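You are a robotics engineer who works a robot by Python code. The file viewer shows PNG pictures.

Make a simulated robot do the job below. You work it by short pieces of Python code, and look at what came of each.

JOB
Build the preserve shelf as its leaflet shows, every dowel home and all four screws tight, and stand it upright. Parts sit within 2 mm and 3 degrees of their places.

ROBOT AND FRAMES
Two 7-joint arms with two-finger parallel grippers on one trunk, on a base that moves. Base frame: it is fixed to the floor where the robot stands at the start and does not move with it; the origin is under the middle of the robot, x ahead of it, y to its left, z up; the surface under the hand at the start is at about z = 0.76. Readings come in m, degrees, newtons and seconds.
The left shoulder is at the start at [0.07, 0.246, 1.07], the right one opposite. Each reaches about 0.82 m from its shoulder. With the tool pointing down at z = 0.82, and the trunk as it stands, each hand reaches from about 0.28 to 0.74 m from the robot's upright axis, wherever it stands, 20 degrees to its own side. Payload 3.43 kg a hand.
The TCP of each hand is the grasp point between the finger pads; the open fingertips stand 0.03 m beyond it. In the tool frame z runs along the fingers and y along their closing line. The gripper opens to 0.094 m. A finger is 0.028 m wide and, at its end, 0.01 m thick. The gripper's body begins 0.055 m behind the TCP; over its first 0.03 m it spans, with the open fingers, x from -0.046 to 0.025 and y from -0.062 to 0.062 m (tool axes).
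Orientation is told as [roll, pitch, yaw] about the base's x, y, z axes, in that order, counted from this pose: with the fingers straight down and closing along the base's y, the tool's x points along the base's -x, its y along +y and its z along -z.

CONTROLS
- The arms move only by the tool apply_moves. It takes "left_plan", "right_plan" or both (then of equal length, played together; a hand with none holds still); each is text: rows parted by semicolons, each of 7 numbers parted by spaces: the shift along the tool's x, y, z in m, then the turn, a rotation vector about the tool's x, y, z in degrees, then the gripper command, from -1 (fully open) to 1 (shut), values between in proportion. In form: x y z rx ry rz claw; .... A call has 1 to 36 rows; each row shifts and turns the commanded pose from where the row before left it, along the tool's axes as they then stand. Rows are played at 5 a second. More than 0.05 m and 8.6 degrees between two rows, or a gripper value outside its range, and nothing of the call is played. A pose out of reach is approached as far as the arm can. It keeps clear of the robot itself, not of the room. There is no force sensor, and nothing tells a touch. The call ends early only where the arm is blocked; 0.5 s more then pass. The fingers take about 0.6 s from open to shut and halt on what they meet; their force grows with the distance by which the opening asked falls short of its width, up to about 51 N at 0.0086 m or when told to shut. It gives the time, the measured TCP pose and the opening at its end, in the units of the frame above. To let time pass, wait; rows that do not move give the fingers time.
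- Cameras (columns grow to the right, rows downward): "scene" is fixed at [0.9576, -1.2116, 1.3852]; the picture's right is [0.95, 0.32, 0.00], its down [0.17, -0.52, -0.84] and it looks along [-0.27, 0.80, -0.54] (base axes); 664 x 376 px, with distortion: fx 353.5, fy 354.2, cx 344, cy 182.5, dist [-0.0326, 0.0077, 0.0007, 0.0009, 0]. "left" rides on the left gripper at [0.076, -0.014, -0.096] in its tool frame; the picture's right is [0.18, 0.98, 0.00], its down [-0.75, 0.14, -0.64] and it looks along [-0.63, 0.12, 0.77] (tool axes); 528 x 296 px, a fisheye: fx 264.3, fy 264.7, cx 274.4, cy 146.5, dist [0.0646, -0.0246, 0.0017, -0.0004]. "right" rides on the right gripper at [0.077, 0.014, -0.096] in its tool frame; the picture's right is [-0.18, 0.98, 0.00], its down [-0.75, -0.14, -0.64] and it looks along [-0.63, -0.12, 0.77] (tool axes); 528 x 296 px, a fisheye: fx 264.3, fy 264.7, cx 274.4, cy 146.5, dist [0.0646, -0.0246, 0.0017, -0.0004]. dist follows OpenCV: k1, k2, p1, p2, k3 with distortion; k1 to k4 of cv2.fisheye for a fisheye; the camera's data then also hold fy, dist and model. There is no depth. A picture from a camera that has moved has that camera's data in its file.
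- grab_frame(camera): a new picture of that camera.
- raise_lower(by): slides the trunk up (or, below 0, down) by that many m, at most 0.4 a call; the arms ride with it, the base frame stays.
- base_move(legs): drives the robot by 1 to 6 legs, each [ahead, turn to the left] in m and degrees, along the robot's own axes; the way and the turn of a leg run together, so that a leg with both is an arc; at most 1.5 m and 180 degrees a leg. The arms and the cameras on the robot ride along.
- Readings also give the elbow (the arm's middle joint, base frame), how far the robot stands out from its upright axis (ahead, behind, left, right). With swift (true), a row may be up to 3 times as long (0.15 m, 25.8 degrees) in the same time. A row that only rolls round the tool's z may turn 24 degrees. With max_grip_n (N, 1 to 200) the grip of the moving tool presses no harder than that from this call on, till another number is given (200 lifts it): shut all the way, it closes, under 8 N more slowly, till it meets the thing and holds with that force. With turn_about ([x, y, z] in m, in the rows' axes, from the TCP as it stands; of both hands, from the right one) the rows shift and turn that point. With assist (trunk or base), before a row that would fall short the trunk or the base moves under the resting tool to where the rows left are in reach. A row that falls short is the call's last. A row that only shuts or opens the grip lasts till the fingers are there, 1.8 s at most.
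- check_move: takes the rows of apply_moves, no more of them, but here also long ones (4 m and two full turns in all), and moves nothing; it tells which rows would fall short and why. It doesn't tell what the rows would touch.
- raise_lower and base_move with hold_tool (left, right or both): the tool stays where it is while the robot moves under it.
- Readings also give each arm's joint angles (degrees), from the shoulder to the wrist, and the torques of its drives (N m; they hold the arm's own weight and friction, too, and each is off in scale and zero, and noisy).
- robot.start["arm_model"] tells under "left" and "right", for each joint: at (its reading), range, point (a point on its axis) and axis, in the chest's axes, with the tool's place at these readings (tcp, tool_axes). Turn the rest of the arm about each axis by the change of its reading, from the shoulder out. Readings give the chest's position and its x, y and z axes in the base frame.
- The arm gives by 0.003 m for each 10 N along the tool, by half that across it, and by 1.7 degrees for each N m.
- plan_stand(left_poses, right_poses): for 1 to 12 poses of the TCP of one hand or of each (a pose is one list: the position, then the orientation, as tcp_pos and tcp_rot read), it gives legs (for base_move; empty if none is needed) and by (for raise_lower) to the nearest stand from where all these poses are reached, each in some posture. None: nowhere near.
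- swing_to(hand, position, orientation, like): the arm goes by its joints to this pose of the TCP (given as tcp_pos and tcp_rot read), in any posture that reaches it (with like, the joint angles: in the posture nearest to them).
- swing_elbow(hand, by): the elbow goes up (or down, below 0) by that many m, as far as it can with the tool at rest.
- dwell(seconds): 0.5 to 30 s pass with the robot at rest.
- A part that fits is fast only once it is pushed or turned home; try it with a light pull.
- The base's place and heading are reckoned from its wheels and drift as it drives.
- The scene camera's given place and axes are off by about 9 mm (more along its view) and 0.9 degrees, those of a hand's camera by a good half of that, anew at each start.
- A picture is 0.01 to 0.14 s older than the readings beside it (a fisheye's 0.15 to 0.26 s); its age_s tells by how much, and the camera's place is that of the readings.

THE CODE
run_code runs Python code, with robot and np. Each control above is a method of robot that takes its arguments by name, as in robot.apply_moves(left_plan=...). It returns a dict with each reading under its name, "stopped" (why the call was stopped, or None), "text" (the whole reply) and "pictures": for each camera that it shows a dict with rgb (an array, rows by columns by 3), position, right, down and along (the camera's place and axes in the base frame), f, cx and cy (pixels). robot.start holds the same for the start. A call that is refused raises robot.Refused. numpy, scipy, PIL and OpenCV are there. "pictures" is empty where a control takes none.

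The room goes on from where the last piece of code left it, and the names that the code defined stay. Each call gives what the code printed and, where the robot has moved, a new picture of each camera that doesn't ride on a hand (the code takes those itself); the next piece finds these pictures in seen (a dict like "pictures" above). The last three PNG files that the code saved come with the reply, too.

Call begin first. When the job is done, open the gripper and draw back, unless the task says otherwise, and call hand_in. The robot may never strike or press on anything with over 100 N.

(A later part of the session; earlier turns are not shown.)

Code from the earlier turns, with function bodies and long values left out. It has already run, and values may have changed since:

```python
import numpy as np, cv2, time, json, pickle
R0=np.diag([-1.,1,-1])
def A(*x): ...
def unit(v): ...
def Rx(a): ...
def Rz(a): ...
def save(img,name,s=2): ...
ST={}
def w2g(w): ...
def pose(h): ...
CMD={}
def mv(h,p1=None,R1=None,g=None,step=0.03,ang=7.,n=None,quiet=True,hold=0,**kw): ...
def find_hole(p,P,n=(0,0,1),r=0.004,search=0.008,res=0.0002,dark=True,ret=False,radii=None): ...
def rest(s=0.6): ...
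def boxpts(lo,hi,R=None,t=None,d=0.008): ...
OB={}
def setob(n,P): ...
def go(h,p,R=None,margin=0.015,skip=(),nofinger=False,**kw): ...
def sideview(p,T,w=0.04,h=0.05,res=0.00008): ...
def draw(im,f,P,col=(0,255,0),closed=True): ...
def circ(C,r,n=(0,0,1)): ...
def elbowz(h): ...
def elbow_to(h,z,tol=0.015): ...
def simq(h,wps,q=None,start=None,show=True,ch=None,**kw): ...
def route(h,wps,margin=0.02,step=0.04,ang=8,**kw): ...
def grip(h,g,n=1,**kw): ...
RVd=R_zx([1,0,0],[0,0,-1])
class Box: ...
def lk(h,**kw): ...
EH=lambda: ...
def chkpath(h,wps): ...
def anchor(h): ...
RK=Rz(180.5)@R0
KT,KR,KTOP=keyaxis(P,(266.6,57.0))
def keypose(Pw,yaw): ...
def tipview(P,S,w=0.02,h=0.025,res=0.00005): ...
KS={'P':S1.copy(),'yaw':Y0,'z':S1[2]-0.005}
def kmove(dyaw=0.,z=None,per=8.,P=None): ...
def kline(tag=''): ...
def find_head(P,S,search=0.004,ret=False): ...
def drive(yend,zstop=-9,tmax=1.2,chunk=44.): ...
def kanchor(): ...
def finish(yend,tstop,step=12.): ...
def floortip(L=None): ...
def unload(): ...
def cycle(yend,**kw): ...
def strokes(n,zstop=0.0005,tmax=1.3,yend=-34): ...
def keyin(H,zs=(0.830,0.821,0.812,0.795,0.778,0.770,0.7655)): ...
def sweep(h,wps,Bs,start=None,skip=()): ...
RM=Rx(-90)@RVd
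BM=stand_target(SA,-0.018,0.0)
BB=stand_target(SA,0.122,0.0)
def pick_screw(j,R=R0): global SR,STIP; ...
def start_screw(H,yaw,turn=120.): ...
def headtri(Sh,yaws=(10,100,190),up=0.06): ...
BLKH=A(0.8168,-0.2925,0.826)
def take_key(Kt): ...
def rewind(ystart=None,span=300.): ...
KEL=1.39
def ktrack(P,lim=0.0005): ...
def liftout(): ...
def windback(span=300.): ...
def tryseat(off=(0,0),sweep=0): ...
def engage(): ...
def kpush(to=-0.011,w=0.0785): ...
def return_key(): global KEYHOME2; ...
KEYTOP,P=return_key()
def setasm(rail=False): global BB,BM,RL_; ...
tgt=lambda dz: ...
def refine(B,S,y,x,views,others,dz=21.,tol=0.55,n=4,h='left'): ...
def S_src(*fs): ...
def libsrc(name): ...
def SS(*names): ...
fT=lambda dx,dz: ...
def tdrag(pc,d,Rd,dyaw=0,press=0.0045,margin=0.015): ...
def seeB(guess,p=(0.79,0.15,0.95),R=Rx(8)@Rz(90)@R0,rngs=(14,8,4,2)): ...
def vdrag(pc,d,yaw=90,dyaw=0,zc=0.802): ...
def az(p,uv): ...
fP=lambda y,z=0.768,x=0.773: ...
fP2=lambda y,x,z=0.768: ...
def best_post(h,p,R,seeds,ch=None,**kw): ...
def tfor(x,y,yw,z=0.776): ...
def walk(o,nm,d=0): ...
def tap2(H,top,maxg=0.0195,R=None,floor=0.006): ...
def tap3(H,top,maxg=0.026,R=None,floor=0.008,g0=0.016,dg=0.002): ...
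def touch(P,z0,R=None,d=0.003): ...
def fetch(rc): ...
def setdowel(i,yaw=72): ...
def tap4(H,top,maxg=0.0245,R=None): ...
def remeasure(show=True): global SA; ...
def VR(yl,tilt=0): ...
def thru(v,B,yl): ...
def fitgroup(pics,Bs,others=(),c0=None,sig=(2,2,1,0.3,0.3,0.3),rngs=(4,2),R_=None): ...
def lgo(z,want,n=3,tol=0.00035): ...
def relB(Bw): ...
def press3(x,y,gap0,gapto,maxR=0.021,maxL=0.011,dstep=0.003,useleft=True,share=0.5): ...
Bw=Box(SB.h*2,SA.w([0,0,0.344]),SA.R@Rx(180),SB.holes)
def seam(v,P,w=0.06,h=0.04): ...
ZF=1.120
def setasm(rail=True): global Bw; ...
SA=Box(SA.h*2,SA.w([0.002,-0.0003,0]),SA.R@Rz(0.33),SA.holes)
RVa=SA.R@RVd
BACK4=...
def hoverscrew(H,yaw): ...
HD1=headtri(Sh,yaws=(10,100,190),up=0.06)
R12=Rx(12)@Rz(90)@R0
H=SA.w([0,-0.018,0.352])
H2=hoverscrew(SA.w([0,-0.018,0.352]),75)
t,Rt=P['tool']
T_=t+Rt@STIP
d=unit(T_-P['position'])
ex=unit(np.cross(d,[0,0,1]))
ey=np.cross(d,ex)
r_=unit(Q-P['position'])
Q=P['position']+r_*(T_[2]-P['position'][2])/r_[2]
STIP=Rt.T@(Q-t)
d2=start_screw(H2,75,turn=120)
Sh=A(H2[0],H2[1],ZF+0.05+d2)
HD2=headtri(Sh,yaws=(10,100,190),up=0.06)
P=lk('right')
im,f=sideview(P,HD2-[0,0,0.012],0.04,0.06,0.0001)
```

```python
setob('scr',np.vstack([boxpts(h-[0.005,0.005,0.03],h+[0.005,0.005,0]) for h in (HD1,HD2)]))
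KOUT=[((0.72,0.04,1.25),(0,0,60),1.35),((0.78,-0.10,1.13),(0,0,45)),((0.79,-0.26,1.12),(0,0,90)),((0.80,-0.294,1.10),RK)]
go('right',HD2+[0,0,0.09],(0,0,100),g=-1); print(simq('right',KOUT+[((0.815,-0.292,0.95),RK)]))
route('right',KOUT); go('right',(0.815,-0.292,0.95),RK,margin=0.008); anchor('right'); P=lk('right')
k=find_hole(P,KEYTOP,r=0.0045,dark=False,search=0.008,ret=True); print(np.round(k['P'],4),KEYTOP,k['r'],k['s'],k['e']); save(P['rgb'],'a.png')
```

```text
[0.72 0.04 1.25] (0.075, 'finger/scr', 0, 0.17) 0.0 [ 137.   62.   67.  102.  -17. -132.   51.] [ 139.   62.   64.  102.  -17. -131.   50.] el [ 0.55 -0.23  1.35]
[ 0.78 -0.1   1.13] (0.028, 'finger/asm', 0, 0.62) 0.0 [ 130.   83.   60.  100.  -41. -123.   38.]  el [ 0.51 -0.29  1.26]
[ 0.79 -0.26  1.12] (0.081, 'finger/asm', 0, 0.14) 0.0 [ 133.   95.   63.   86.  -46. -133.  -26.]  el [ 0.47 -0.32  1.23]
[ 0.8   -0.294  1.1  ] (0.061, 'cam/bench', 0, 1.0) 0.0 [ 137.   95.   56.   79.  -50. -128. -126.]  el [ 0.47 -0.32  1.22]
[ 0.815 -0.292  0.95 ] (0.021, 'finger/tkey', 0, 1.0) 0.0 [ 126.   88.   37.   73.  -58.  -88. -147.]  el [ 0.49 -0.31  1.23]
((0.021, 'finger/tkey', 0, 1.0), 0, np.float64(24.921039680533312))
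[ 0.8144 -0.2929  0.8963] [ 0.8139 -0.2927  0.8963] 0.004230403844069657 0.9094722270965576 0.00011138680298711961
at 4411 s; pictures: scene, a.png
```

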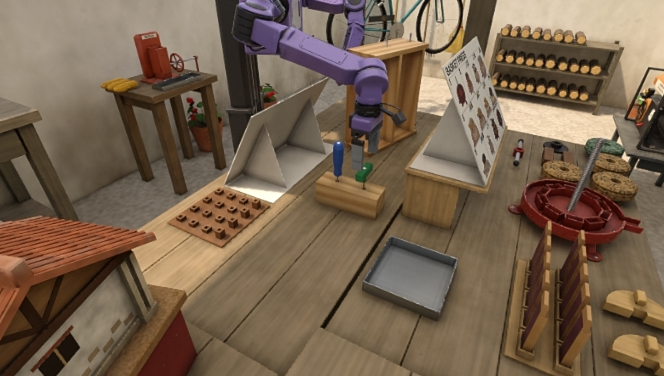

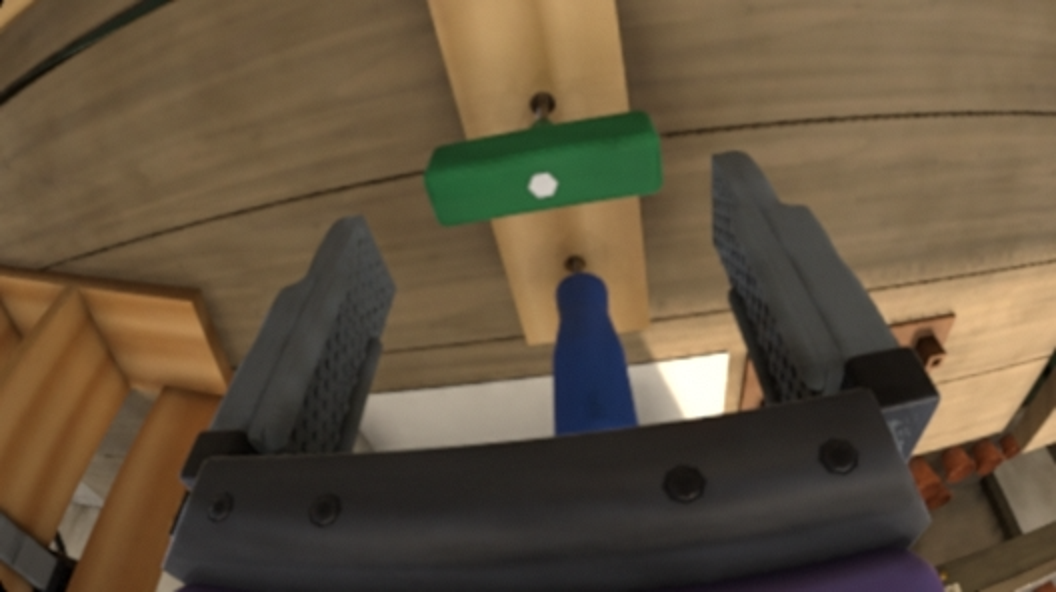

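```python
P=take_key(k['P'])
KEYB=Box([0.008,0.008,0.13],[0,0,0.055],np.eye(3))
KIN=[((0.80,-0.294,1.10),RK),((0.79,-0.26,1.13),(0,0,90)),((0.78,-0.13,1.20),(0,0,45),1.30),((0.755,-0.06,1.29),(0,0,50),1.35),((0.70,0.12,1.32),(0,0,90),1.39)]
sweep('right',KIN,[KEYB],skip=('table',)); b=simq('right',KIN); print(b); save(P['rgb'],'a.png')
```

```text
w 0.0776
top [ -0.29   0.24 -12.  ] 0.0775
  held: {'driver': 0.047, 'block': 0.06, 'bench': 0.099, 'z': 0.112}
  held: {'driver': 0.053}
  held: {'driver': 0.079}
  held: {'asm': 0.096}
  held: {'asm': 0.077, 'scr': 0.067}
[ 0.8   -0.294  1.1  ] (0.046, 'finger/driver', 0, 0.17) 0.0 [ 140.   95.   53.   79.  -51. -128. -126.]  el [ 0.47 -0.32  1.22]
[ 0.79 -0.26  1.13] (0.068, 'cam/bench', 0, 0.08) 0.0 [ 136.   95.   61.   86.  -44. -135.  -24.]  el [ 0.47 -0.32  1.23]
[ 0.78 -0.13  1.2 ] (0.1, 'body/bench', 0, 0.17) 0.0 [ 137.   82.   63.   94.  -28. -141.   45.] [ 162.   78.   34.   94.  -29. -131.   38.] el [ 0.5  -0.29  1.3 ]
[ 0.755 -0.06   1.29 ] (0.137, 'body/bench', 0, 0.2) 0.0 [ 164.   62.   37.   91.  -12. -134.   42.] [ 153.   67.   52.   91.  -10. -144.   52.] el [ 0.52 -0.26  1.35]
[0.7  0.12 1.32] (0.14, 'finger/scr', 0, 1.0) 0.0 [ 140.   45.   69.   90.   -5. -135.   28.] [ 136.   46.   74.   90.   -5. -138.   32.] el [ 0.56 -0.16  1.39]
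((0.046, 'finger/driver', 0, 0.17), 0, np.float64(6.170373295044811))
at 4418 s; pictures: scene, a.png
```

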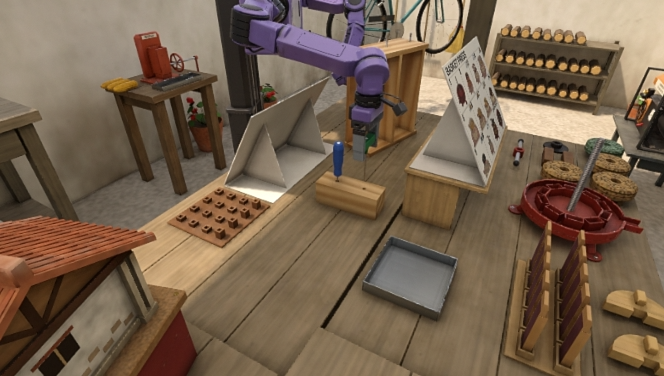

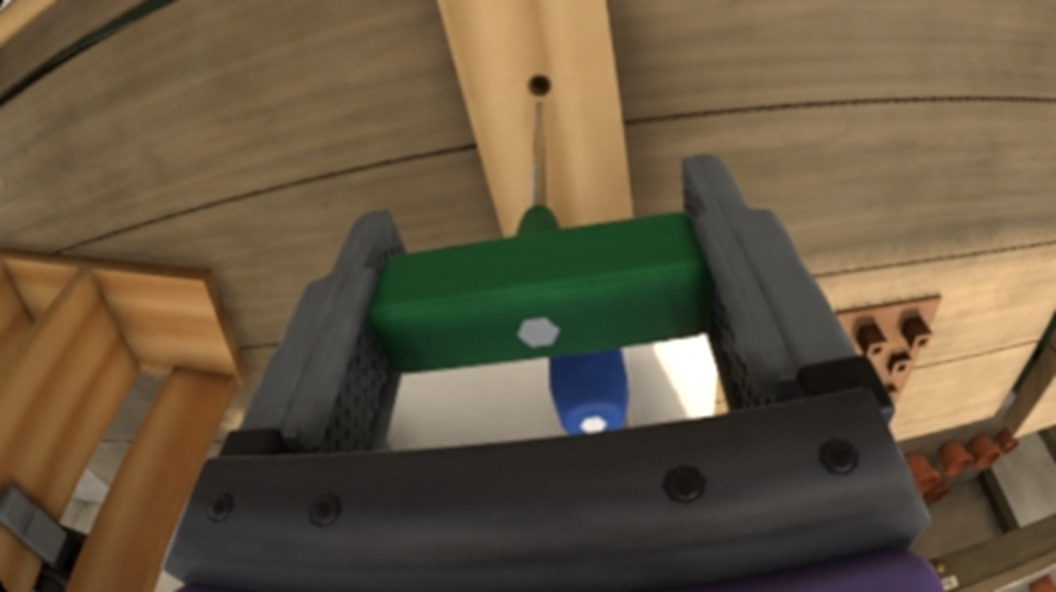

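```python
KIN[2]=((0.78,-0.13,1.20),(0,0,45),1.27)
route('right',KIN)
KS.update(P=HD1.copy(),yaw=90.,z=HD1[2]+0.035,seat=HD1[2]-0.0035)
go('right',*keypose(A(*HD1[:2],KS['z']),90)); elbow_to('right',KEL); kanchor(); print(ST['right_joint angles'])
P=floortip(); t,R=P['tool']; im,f=sideview(P,t+R@KT,0.02,0.03,0.00005); draw(im,f,circ(t+R@KT,0.002),(0,255,255)); save(im,'a.png',1); save(P['rgb'],'b.png'); print(ST['right_joint angles'],elbowz('right'))
```

```text
[121.9, 15.4, 81.6, 56.9, -12.6, -136.6, 28.8]
shaft width 5.7 px, contrast 241/136/225, u 269.42 end 50.55
shaft width 5.7 px, contrast 234/140/231, u 269.43 end 50.55
tip [  1.94  -0.51 119.  ] top [ -0.3    0.21 -12.  ]
[122.0, 16.5, 81.6, 58.2, -13.6, -134.4, 27.6] 1.3839688567829695
at 4435 s; pictures: scene, a.png, b.png
```

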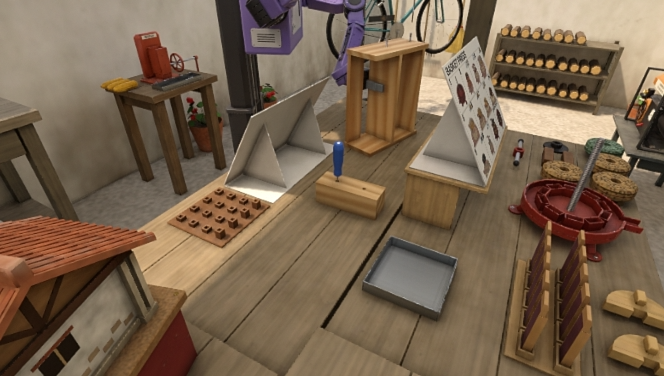

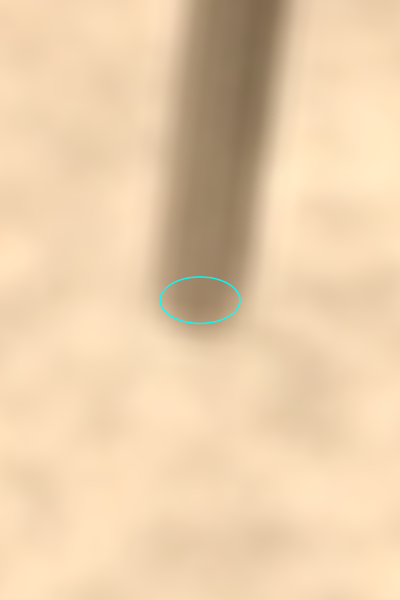

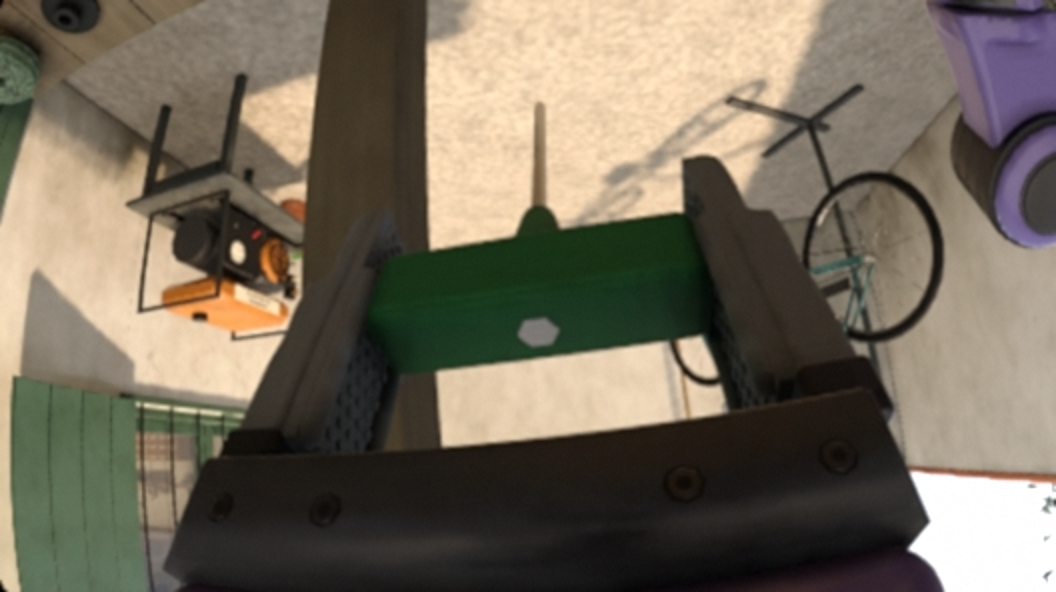

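```python
kmove(KS['yaw']-272,per=8.4); kanchor(); print(ST['right_joint angles'])
engage(); kline('seated')
P=lk('right',free=False); save(tipview(P,A(*KS['P'][:2],KS['seat']+0.0035)),'a.png',1)
```

```text
[116.4, 15.0, 92.4, 56.2, -14.4, -147.0, -143.8]
  no seat (0, 0) [np.float64(2.2), np.float64(1.8)]
  seat (0, 0) [np.float64(1.7), np.float64(1.9), np.float64(-0.5)]seated yaw 264 tip z 42.2 give 1.4 lat [0.2 1. ] lag -0.2 t7 -0.11 w 77.2
at 4469 s; pictures: scene, a.png
```

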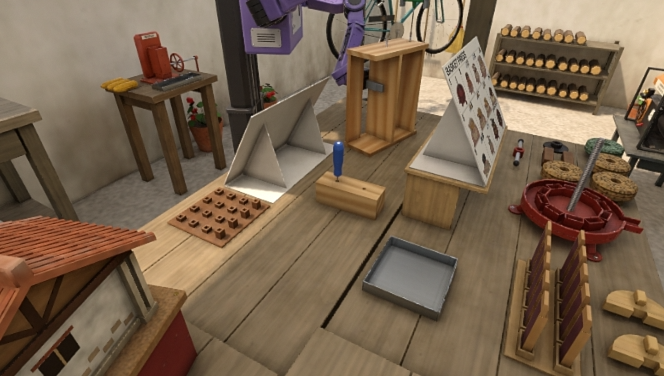

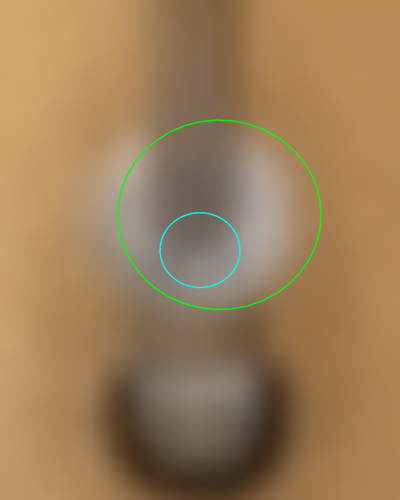

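```python
import time
t0_=time.time(); drive(-34); print(ST['right_joint angles']); strokes(2,zstop=0.0005,tmax=1.3); print(time.time()-t0_)
```

```text
stroke 298 deg tip z 24.3 (vs model -0.5) lat [-0.1 -0.1] t7 0.22 0.24 0.26 0.27 0.29 0.25 0.35 lag 0.7 w 77.2
[148.8, -8.1, 15.5, 65.2, 28.2, -98.6, 105.3]
  seat (0, 0) [np.float64(0.4)]  dtip [-0.6  0.3] start 270 stroke 304 deg tip z 21.8 (vs model -0.1) lat [0.1 0.1] t7 0.31 0.32 0.39 0.38 0.38 0.35 0.38 lag 1.0 w 77.2
  seat (0, 0) [np.float64(0.4)]  dtip [-0.3  0.1] start 270 stroke 304 deg tip z 19.2 (vs model -0.1) lat [0.7 0.6] t7 0.38 0.40 0.47 0.43 0.42 0.41 0.48 lag 1.1 w 77.2
408.9619917869568
at 4557 s; pictures: scene
```

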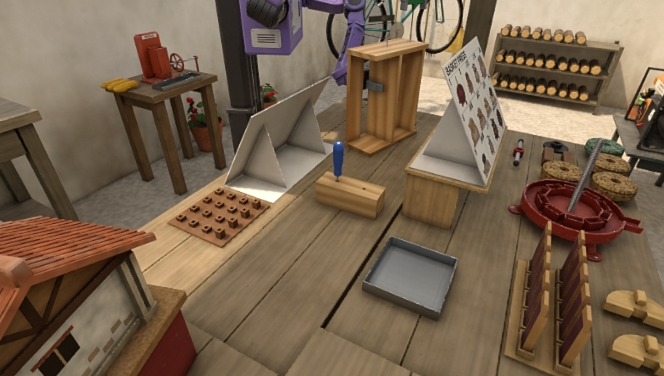

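```python
strokes(4,zstop=0.0005,tmax=1.3); print(ST['right_joint angles'], np.round((pose('left')[0]-CMD['left'][0])*1e3,1))
```

```text
seat (0, 0) [np.float64(-0.1)]  dtip [-0.3  0. ] start 270 stroke 304 deg tip z 16.5 (vs model -0.3) lat [0.5 0.4] t7 0.45 0.53 0.42 0.49 0.49 0.56 0.58 lag 1.1 w 77.2
  seat (0, 0) [np.float64(0.1)]  dtip [-0.3  0.1] start 271 stroke 305 deg tip z 14.2 (vs model 0.4) lat [ 0.4 -0.2] t7 0.52 0.57 0.60 0.58 0.53 0.60 0.63 lag 1.4 w 77.2
  seat (0, 0) [np.float64(0.3)]  dtip [-0.  0.] start 271 stroke 305 deg tip z 11.7 (vs model 0.2) lat [0.2 0.1] t7 0.67 0.63 0.69 0.67 0.69 0.72 0.70 lag 1.4 w 77.2
  seat (0, 0) [np.float64(0.6)]  dtip [-0.1  0. ] start 271 stroke 305 deg tip z 8.9 (vs model -0.5) lat [0.5 0.3] t7 0.69 0.66 0.73 0.67 0.73 0.77 0.76 lag 1.6 w 77.2
[148.4, -8.2, 15.3, 67.0, 27.3, -96.0, 103.2] [-0.1 -1.1  0.8]
at 4707 s; pictures: scene
```

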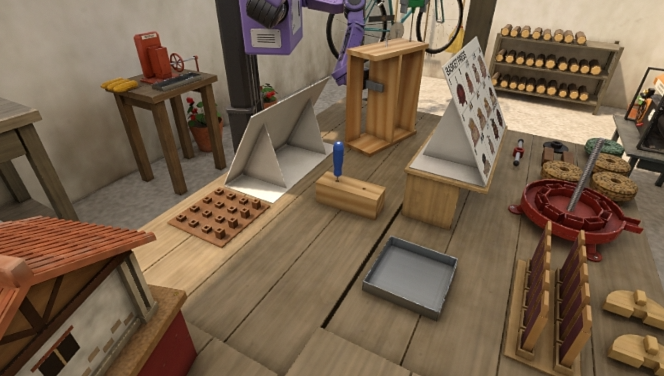

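```python
strokes(4,zstop=-0.0012,tmax=1.3); print(KS['yaw'], np.round((pose('left')[0]-CMD['left'][0])*1e3,1))
P=lk('right',free=False); save(tipview(P,A(*KS['P'][:2],KS['seat']+0.0035)),'a.png',1)
```

```text
seat (0, 0) [np.float64(0.5)]  dtip [ 0. -0.] start 271 stroke 305 deg tip z 6.6 (vs model 0.4) lat [ 0.1 -0.1] t7 0.76 0.81 0.86 0.72 0.82 0.78 0.86 lag 1.9 w 77.2
  seat (0, 0) [np.float64(0.7)]  dtip [-0.1  0. ] start 272 stroke 306 deg tip z 3.8 (vs model -0.5) lat [0.4 0.9] t7 0.86 0.86 0.91 0.94 0.93 0.94 0.92 lag 1.9 w 77.2
  seat (0, 0) [np.float64(-0.0)]  dtip [-0. -0.] start 272 stroke 306 deg tip z 1.3 (vs model 0.1) lat [0.5 0.1] t7 0.97 0.96 0.97 1.03 0.99 0.89 1.00 lag 1.9 w 77.2
  seat (0, 0) [np.float64(0.7)]  dtip [-0.2  0.1] start 272 stroke 306 deg tip z -1.0 (vs model 0.4) lat [0.2 0.9] t7 1.00 0.93 0.99 1.08 0.98 0.97 1.14 lag 2.3 w 77.2
-34.0 [-0.1 -1.1  0.7]
at 4855 s; pictures: scene, a.png
```

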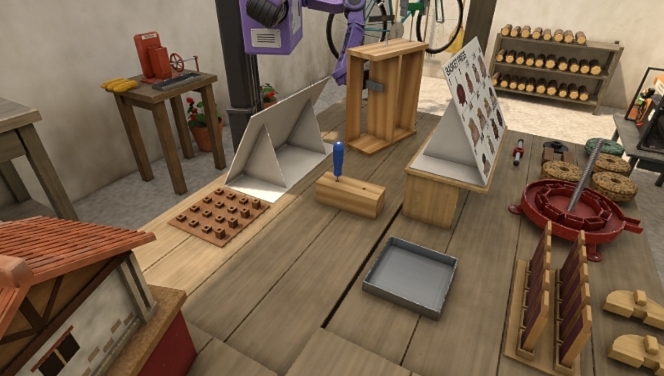

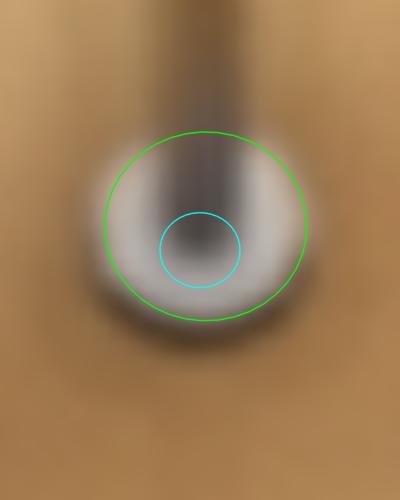

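```python
rewind(); engage(); t7=finish(-34,1.6,step=20)
if t7<1.45:
    rewind(); engage(); t7=finish(-34,1.9,step=12)
print(KS['yaw'])
```

```text
seat (0, 0) [np.float64(1.3)]252:1.09/1.9/-0.3 232:1.08/2.1/-0.3 212:1.14/1.9/-0.4 192:1.11/2.1/-0.2 172:1.13/2.2/-0.3 152:1.16/2.2/-0.3 132:1.20/2.3/-0.4 112:1.02/2.2/-0.4 92:1.10/1.8/-0.1 72:1.11/2.2/-0.5 52:1.21/2.0/-0.5 32:1.14/2.1/-0.2 12:1.18/2.0/-0.4 -8:0.97/2.0/-0.4 -28:1.02/-0.0/-0.4 -34:1.21/0.5/-0.4
tip z -3.6 model -3.6 w 77.2
  seat (0, 0) [np.float64(0.5)]260:1.16/2.2/-0.2 248:1.16/2.4/-0.2 236:1.24/2.4/-0.3 224:1.15/2.3/-0.4 212:1.24/2.3/-0.4 200:1.18/2.4/-0.3 188:1.21/2.5/-0.5 176:1.21/2.4/-0.5 164:1.32/2.8/-0.4 152:1.37/2.7/-0.5 140:1.35/2.5/-0.5 128:1.31/2.5/-0.5 116:1.69/3.2/-0.5 104:2.31/4.6/-1.1
tip z -4.0 model -5.0 w 77.2
104.363
at 4941 s; pictures: scene
```

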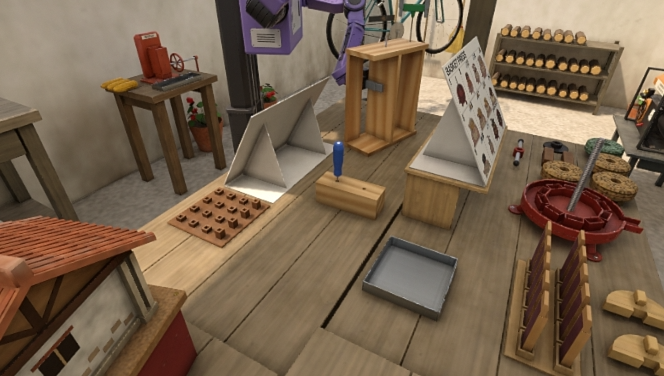

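```python
t7=finish(60,2.62,step=4); rest(0.5); kline('end')
print(unload()); print(liftout()); kmove(0,ZF+0.03); P=lk('right',free=False); ktrack(P)
im,f=sideview(P,A(*KS['P'][:2],ZF),0.03,0.03,0.00006); save(im,'a.png',1)
```

```text
100:2.58/4.8/-1.1 96:2.76/5.4/-1.6
tip z -4.3 model -5.1 w 77.2
end yaw 96 tip z 10.7 give 3.6 lat [ 1.5 -0.6] lag 4.9 t7 2.62 w 77.2
11.346
-0.0013340852813106263
at 4953 s; pictures: scene, a.png
```

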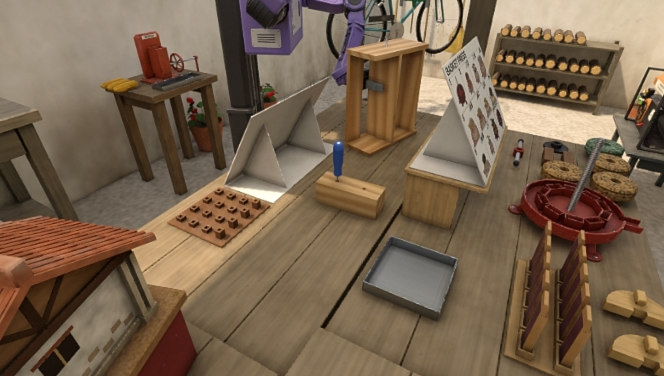

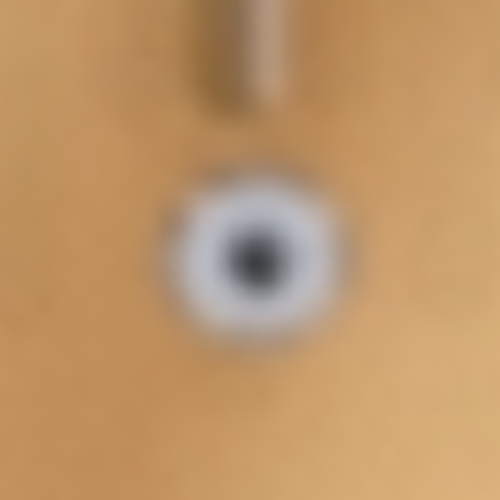

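```python
kmove(0,HD2[2]+0.035); kmove(KS['yaw']-90)
go('right',*keypose(A(*HD2[:2],HD2[2]+0.035),90)); KS.update(P=HD2.copy(),yaw=90.,z=HD2[2]+0.035,seat=HD2[2]-0.0037)
elbow_to('right',KEL); kanchor(); print(ST['right_joint angles'])
P=lk('right'); o=find_head(P,HD2,search=0.006); print(np.round((o['P']-HD2)*1e3,1)); kmove(0,P=HD2+0.8*(o['P']-HD2))
kmove(KS['yaw']-272,per=8.4); kanchor(); print(ST['right_joint angles'])
engage(); kline('seated'); drive(-34); print(ST['right_joint angles'])
P=lk('right',free=False); save(tipview(P,A(*KS['P'][:2],KS['seat']+0.0035)),'a.png',1)
```

```text
[136.6, 42.7, 71.8, 91.4, -8.3, -131.1, 29.2]
[0.4 0.1 0. ]
[123.1, 44.4, 89.6, 91.5, -6.7, -145.3, -137.8]
  seat (0, 0) [np.float64(1.4)]seated yaw 272 tip z 43.2 give 2.8 lat [-0.5  0.8] lag -0.4 t7 -0.07 w 77.2
stroke 306 deg tip z 24.3 (vs model 0.3) lat [-0.2 -0.3] t7 0.23 0.17 0.28 0.23 0.25 0.26 0.27 lag 0.9 w 77.2
[169.8, 8.8, 13.8, 97.8, 14.4, -88.3, 98.6]
at 4987 s; pictures: scene, a.png
```

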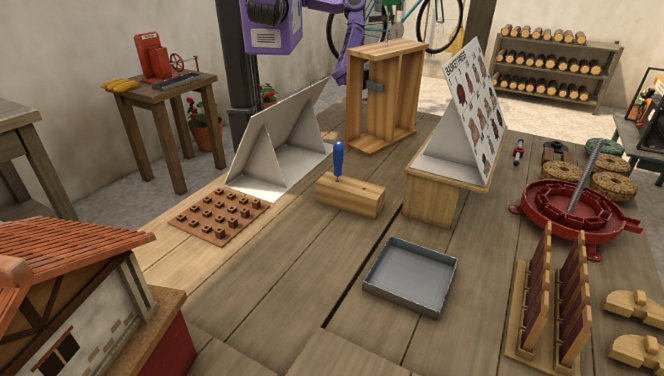

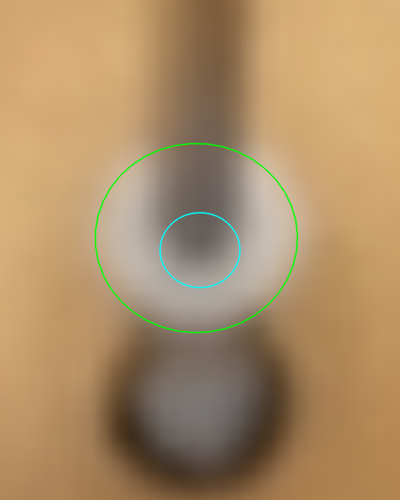

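```python
KEL=1.365
for k_ in range(5):
    dz,tm,tl=cycle(-34,zstop=0.0005,tmax=1.3); print('   ',ST['right_joint angles'])
    if abs(dz)>0.0016 or tm<0.15 or tl>1.3: break
```

```text
seat (0, 0) [np.float64(0.4)]  dtip [0.1 0.1] start 270 stroke 304 deg tip z 21.8 (vs model -0.0) lat [-0.3  0.3] t7 0.33 0.32 0.33 0.27 0.36 0.36 0.33 lag 1.0 w 77.2
    [169.7, 9.2, 14.1, 98.1, 13.7, -87.9, 98.7]
  seat (0, 0) [np.float64(1.0)]  dtip [-0.1 -0. ] start 270 stroke 304 deg tip z 19.2 (vs model -0.1) lat [0.6 0.7] t7 0.39 0.37 0.44 0.34 0.42 0.43 0.45 lag 1.2 w 77.2
    [168.9, 10.4, 15.1, 98.0, 12.4, -88.4, 99.8]
  seat (0, 0) [np.float64(0.9)]  dtip [-0.  0.] start 270 stroke 304 deg tip z 16.7 (vs model 0.1) lat [0. 0.] t7 0.47 0.48 0.47 0.49 0.53 0.49 0.55 lag 1.3 w 77.1
    [168.2, 12.8, 16.9, 98.4, 9.7, -88.3, 101.7]
  seat (0, 0) [np.float64(0.3)]  dtip [-0.  0.] start 271 stroke 305 deg tip z 14.0 (vs model -0.2) lat [-0.1  0.4] t7 0.58 0.54 0.44 0.50 0.60 0.61 0.61 lag 1.2 w 77.2
    [168.1, 13.0, 17.0, 98.8, 9.2, -87.7, 101.9]
  seat (0, 0) [np.float64(1.0)]  dtip [ 0.1 -0. ] start 271 stroke 305 deg tip z 11.4 (vs model -0.1) lat [-0.1  0.7] t7 0.54 0.62 0.62 0.73 0.66 0.66 0.65 lag 1.5 w 77.2
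    [167.8, 13.8, 17.6, 99.2, 8.0, -87.3, 102.3]
at 5171 s; pictures: scene
```

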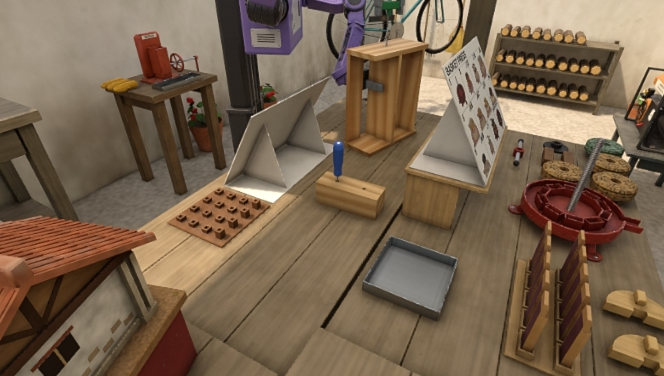

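```python
strokes(5,zstop=-0.0016,tmax=1.3); print(KS['yaw'], ST['right_joint angles'])
P=lk('right',free=False); save(tipview(P,A(*KS['P'][:2],KS['seat']+0.0035)),'a.png',1)
```

```text
seat (0, 0) [np.float64(-0.1)]  dtip [ 0. -0.] start 271 stroke 305 deg tip z 9.2 (vs model 0.5) lat [-0.5  0.7] t7 0.74 0.74 0.74 0.75 0.59 0.70 0.84 lag 1.5 w 77.2
  seat (0, 0) [np.float64(3.1), np.float64(1.1)]  dtip [0.2 0. ] start 271 stroke 305 deg tip z 6.8 (vs model 0.3) lat [-0.4  0.3] t7 0.76 0.79 0.81 0.88 0.77 0.89 0.88 lag 1.9 w 77.2
  seat (0, 0) [np.float64(0.7)]  dtip [ 0. -0.] start 272 stroke 306 deg tip z 4.3 (vs model 0.2) lat [-0.1  0.2] t7 0.75 0.84 0.92 0.95 0.90 0.95 0.91 lag 1.8 w 77.2
  seat (0, 0) [np.float64(-0.8)]  dtip [0.  0.1] start 272 stroke 306 deg tip z 1.9 (vs model 0.3) lat [-0.2  0.3] t7 0.74 0.82 0.97 0.98 0.95 0.76 1.01 lag 2.3 w 77.2
  seat (0, 0) [np.float64(0.3)]  dtip [-0.1 -0.1] start 272 stroke 306 deg tip z -0.7 (vs model -0.2) lat [-0.3 -0.2] t7 0.96 0.99 0.94 1.05 0.94 1.08 0.99 lag 2.0 w 77.2
-34.0 [166.6, 15.8, 19.1, 100.7, 4.4, -85.6, 103.4]
at 5358 s; pictures: scene, a.png
```

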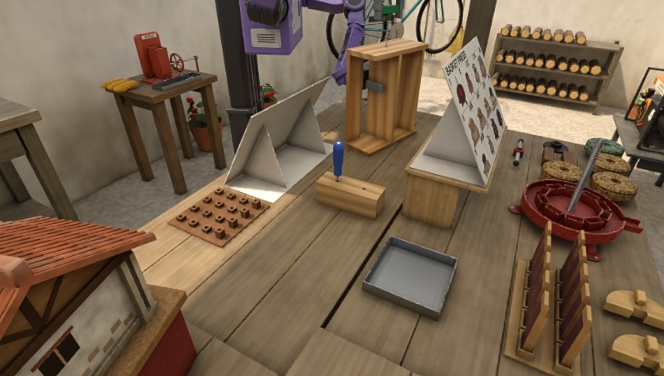

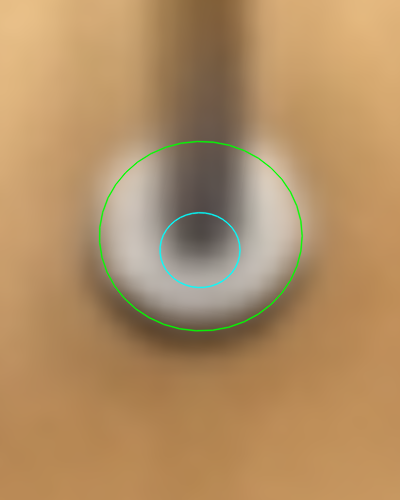

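```python
rewind(); engage(); t7=finish(-34,1.6,step=20)
if t7<1.45:
    rewind(); engage(); t7=finish(-34,1.9,step=12)
print(KS['yaw'])
```

```text
seat (0, 0) [np.float64(0.5)]252:1.08/2.2/-0.5 232:1.11/2.0/-0.2 212:1.14/2.0/-0.3 192:1.16/2.2/-0.4 172:1.05/2.0/-0.5 152:0.99/2.1/-0.5 132:1.20/2.1/-0.4 112:1.16/2.3/-0.3 92:1.16/2.4/-0.3 72:1.09/1.9/-0.4 52:1.14/2.4/-0.4 32:0.85/2.0/-0.5 12:1.13/1.9/-0.5 -8:1.05/2.0/-0.5 -28:1.21/2.1/-0.3 -34:1.19/2.2/-0.3
tip z -3.0 model -3.3 w 77.2
  key slid 3.4 mm, top at -8.6
  seat (0, 0) [np.float64(0.4)]261:1.23/2.2/-0.3 249:1.19/2.3/-0.4 237:1.08/2.3/-0.2 225:1.24/2.4/-0.5 213:1.21/2.5/-0.1 201:1.17/2.3/-0.4 189:1.18/2.5/-0.4 177:1.13/2.4/-0.5 165:1.27/2.3/-0.4 153:1.40/2.7/-0.5 141:1.35/2.6/-0.5 129:1.47/2.9/-0.4 117:1.97/4.0/-1.0
tip z -4.2 model -4.6 w 77.2
116.66000000000003
at 5442 s; pictures: scene
```

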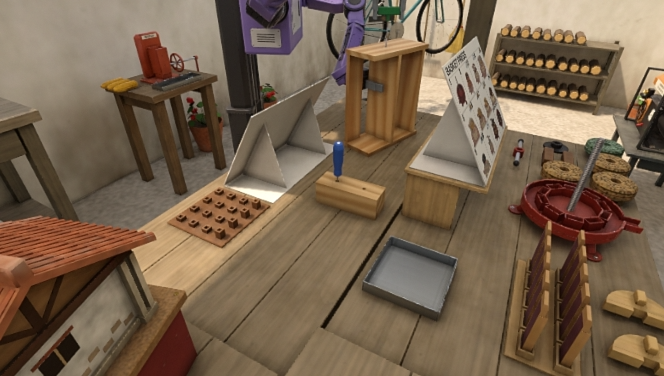

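```python
t7=finish(70,2.62,step=4); rest(0.5); kline('end')
print(unload()); print(liftout()); kmove(0,ZF+0.03); P=lk('right',free=False); ktrack(P); print(KT,KTOP)
im,f=sideview(P,A(*KS['P'][:2],ZF),0.03,0.03,0.00006); save(im,'a.png',1); save(P['rgb'],'b.png')
```

```text
113:2.23/4.2/-0.8 109:1.97/4.4/-1.5 105:2.53/4.7/-1.8 101:2.86/5.4/-2.2
tip z -4.8 model -4.7 w 77.0
end yaw 101 tip z 10.4 give 3.0 lat [-0.2  0.2] lag 5.2 t7 2.75 w 77.0
11.774999999999999
-0.0017340287296361279
[0.     0.0001 0.1224] [ 0.0001  0.0003 -0.0086]
at 5455 s; pictures: scene, a.png, b.png
```

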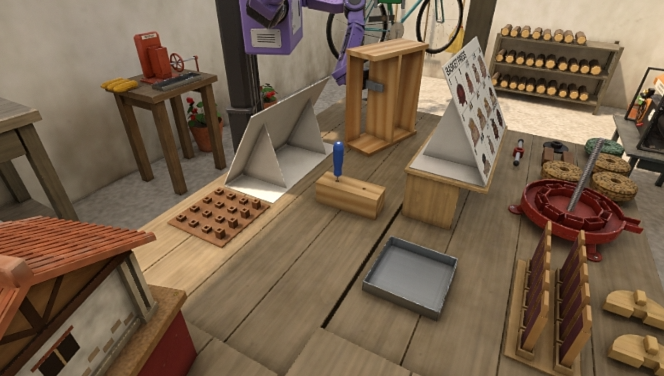

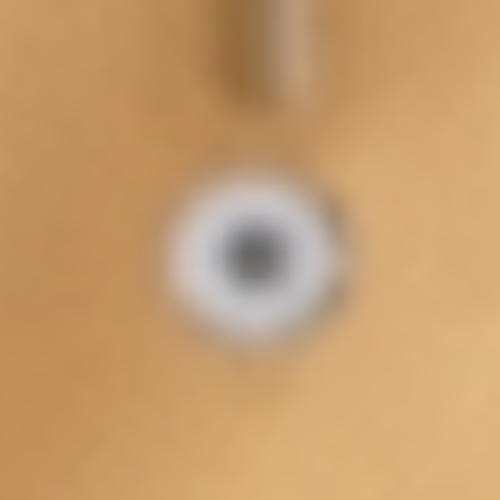

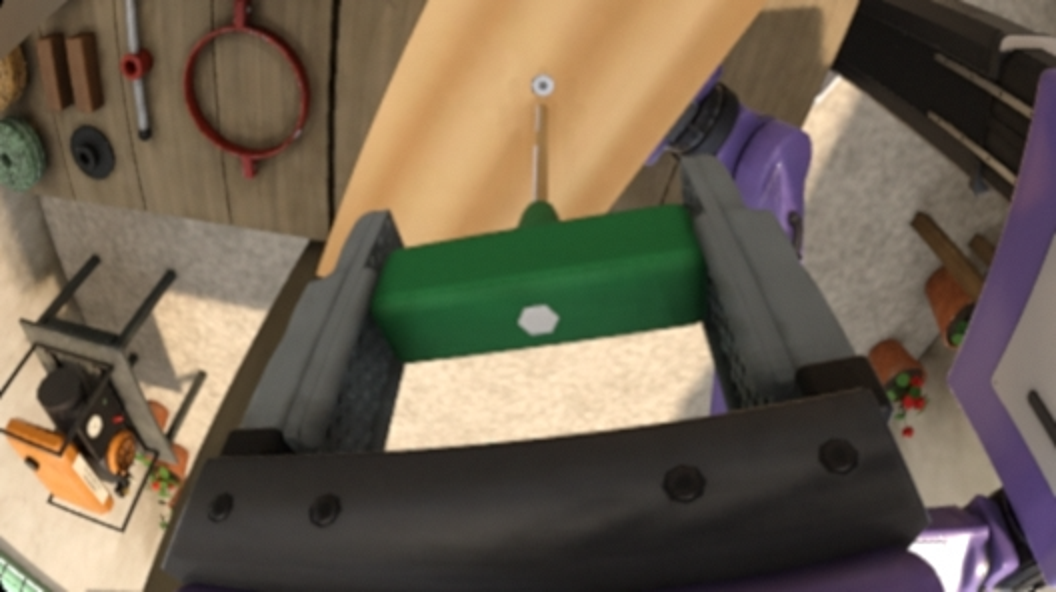

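```python
KS4=dict(KS)
kmove(0,ZF+0.04); kmove(KS['yaw']-167.3)
go('right',*keypose(A(*HD1[:2],ZF+0.04),167.3)); KS.update(P=HD1.copy(),z=ZF+0.04,seat=ZF-0.0046); elbow_to('right',1.38); kanchor()
P=lk('right'); Sh=A(*HD1[:2],ZF-0.0005); o=find_head(P,Sh,search=0.008); print(np.round((o['P']-Sh)*1e3,1)); kmove(0,P=Sh+0.9*(o['P']-Sh))
engage(); t7=finish(KS['yaw']-40,2.6,step=3); rest(0.5); kline('end'); print(KS['yaw'])
print(unload()); print(liftout()); kmove(0,ZF+0.03); P=lk('right',free=False); ktrack(P); print(KT,KTOP)
```

```text
[ 0.9 -1.7  0. ]
  seat (0, 0) [np.float64(0.5)]164:0.02/0.4/-0.8 161:1.14/2.4/-0.9 158:1.97/4.1/-1.5 155:2.86/5.2/-1.8
tip z -3.8 model -4.7 w 77.1
end yaw 155 tip z 10.9 give 3.4 lat [ 0.5 -2. ] lag 5.0 t7 2.77 w 77.1
155.3
11.841000000000001
-0.00015399314496522543
[0.     0.0001 0.1224] [ 0.0001  0.0003 -0.0086]
at 5482 s; pictures: scene
```

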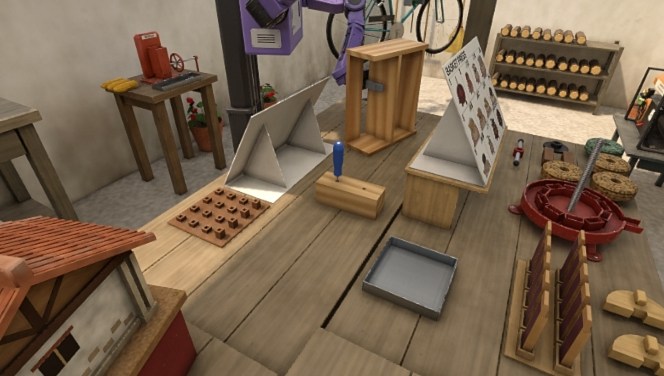

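```python
OB.pop('scr',None); kmove(0,ZF+0.06); kmove(KS['yaw']-90)
KRET=[((0.70,0.12,1.32),(0,0,90),1.38),((0.755,-0.06,1.29),(0,0,50),1.34),((0.78,-0.13,1.20),(0,0,45)),((0.79,-0.26,1.13),(0,0,90)),((0.80,-0.294,1.10),RK)]
KEYB=Box([0.008,0.008,0.135],[0,0,0.056],np.eye(3)); sweep('right',KRET,[KEYB],skip=('table',)); b=simq('right',KRET); print(b); assert b[0][0]>0.03 and b[1]<1e-3
route('right',KRET)
go('right',*keypose(BLKH+[0,0,0.03],180.5)); anchor('right'); Q=[]
for z in(0.032,0.024):
    go('right',*keypose(BLKH+[0,0,z],180.5)); P=lk('right',free=False); o=find_hole(P,BLKH,r=0.005,search=0.006); Q.append(o['P']+0.7*(CMD['right'][0]-P['tool'][0])*[1,1,0]); print(np.round((o['P']-BLKH)*1e3,1),np.round((CMD['right'][0]-P['tool'][0])*1e3,1))
HK=np.mean(Q,0); t,R=P['tool']; im,f=sideview(P,t+R@KT+[0,0,-0.012],0.03,0.04,0.00006); draw(im,f,circ(t+R@KT,0.002),(0,255,255)); draw(im,f,circ(o['P'],0.005)); save(im,'a.png',1)
```

```text
held: {'asm': 0.077}
  held: {'asm': 0.075}
  held: {'asm': 0.095}
  held: {'driver': 0.066}
  held: {'driver': 0.051}
[0.7  0.12 1.32] (0.155, 'finger/asm', 0, 0.14) 0.0 [ 159.   35.   41.   91.   -1. -116.    6.] [ 132.   47.   80.   91.   -5. -143.   36.] el [ 0.57 -0.16  1.38]
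[ 0.755 -0.06   1.29 ] (0.15, 'finger/asm', 0, 0.75) 0.0 [ 145.   69.   63.   92.   -8. -151.   59.] [ 148.   68.   58.   92.   -9. -148.   56.] el [ 0.52 -0.26  1.34]
[ 0.78 -0.13  1.2 ] (0.123, 'body/bench', 0, 1.0) 0.0 [ 140.   82.   60.   94.  -28. -140.   45.]  el [ 0.51 -0.29  1.28]
[ 0.79 -0.26  1.13] (0.1, 'body/bench', 0, 0.83) 0.0 [ 137.   95.   60.   86.  -45. -135.  -24.]  el [ 0.47 -0.32  1.23]
[ 0.8   -0.294  1.1  ] (0.061, 'cam/bench', 0, 1.0) 0.0 [ 141.   95.   52.   80.  -51. -128. -126.]  el [ 0.47 -0.32  1.22]
((0.061, 'cam/bench', 0, 1.0), 0, np.float64(11.001417259808107))
[-1.1 -0.4  0. ] [0.2 0.8 0.2]
[-0.9  0.3  0. ] [ 0.3  0.2 -0. ]
at 5502 s; pictures: scene, a.png
```

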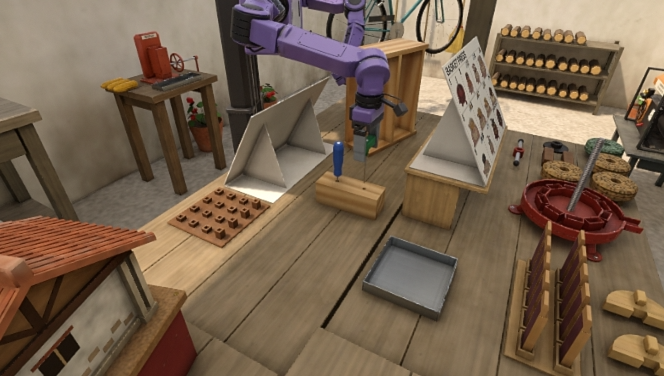

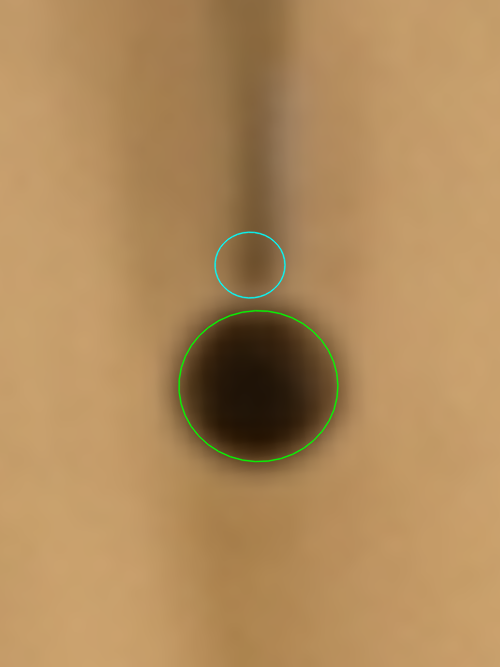

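```python
assert keyin(HK)
KEYHOME2=CMD['right']; grip('right',-1,3); mv('right',KEYHOME2[0]+[0,0,0.06],step=0.015); P=lk('right'); k=find_hole(P,A(*HK[:2],0.8963),r=0.0045,dark=False,search=0.008); print('key top',k['P'],KEYTOP); KEYTOP=k['P']
setob('tkey',boxpts([0.805,-0.34,0.87],[0.832,-0.245,0.90])); save(P['rgb'],'a.png')
```

```text
0.83 [-0.4 -0.6  0.4] 0.0772
0.821 [-0.3 -0.8  0.6] 0.0772
0.812 [-0.2 -1.1 -0.2] 0.0772
0.795 [ 0.3 -0.3 -0.7] 0.0772
0.778 [ 0.2 -2.  -0.5] 0.0772
0.77 [-0.3 -1.   0.6] 0.0772
0.7655 [-0.2 -0.1 -0.4] 0.0772
key top [ 0.8149 -0.2894  0.8963] [ 0.8139 -0.2927  0.8963]
at 5515 s; pictures: scene, a.png
```

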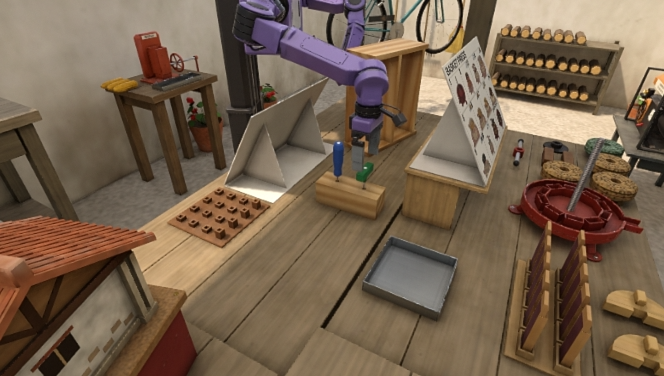

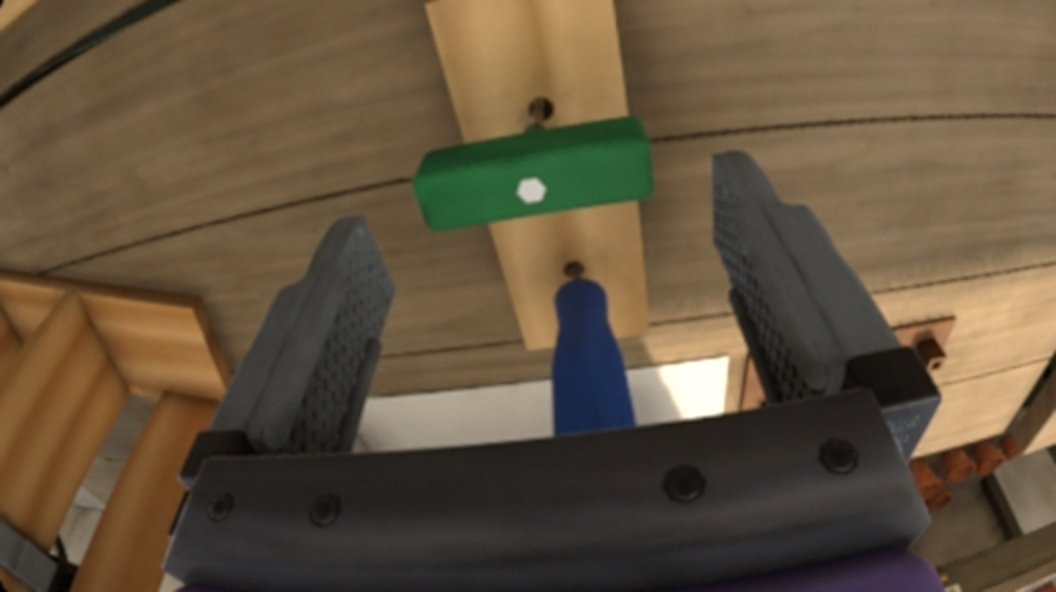

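```python
route('right',[((0.80,-0.294,1.10),RK),((0.79,-0.26,1.13),(0,0,90)),((0.78,-0.16,1.19),(0,0,45))],margin=0.015)
grip('left',w2g(0.055),2); RW=SA.R@RM
go('left',SA.w([-0.125,-0.018,0.21]),RVa,margin=0.003,step=0.015); anchor('left')
pl=lk('left'); xa,sa,Bs,n=fitgroup([pl],[SA,BB,BM,RL_,Bw],[],SA.w([0,-0.018,0.21]),sig=(3,3,0.3,0.1,0.1,1),rngs=(6,4,2)); print(np.round(xa,2),np.round(sa,2),n)
SA=Box(SA.h*2,SA.w([xa[0]*1e-3,xa[1]*1e-3,0]),SA.R@Rz(xa[5]),SA.holes); setasm(); RW=SA.R@RM; RVa=SA.R@RVd
w=[(SA.w([-0.125,-0.018,0.27]),RW,1.2),(SA.w([-0.108,-0.075,0.322]),RW,1.24)]
print(simq('left',w)); print(chkpath('left',w))
route('left',w,margin=0.006); pl1=lk('left'); save(pl1['rgb']*1.3,'a.png'); print(np.round(SA.l(pl1['position']),3))
```

```text
[-0.1  -0.84  0.05 -0.15 -0.06 -0.46] [0.07 0.04 0.23 0.05 0.07 0.03] 241
[0.572 0.186 1.038] (0.03, 'finger/asm', 0, 0.75) 0.0 [ 79.  15.  60. 123. -60.  89.  -5.] [ 86.  11.  55. 123. -58.  94.  -1.] el [0.39 0.54 1.2 ]
[0.571 0.126 1.09 ] (0.013, 'finger/asm', 0, 1.0) 0.0 [ 88.   2.  65. 122. -49.  98. -10.] [ 93.  -0.  63. 122. -47. 100.  -6.] el [0.42 0.49 1.24]
((0.013, 'finger/asm', 0, 1.0), 0, np.float64(20.701190463651173))
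every row is in reach
[-0.197 -0.143  0.341]
at 5532 s; pictures: scene, a.png
```

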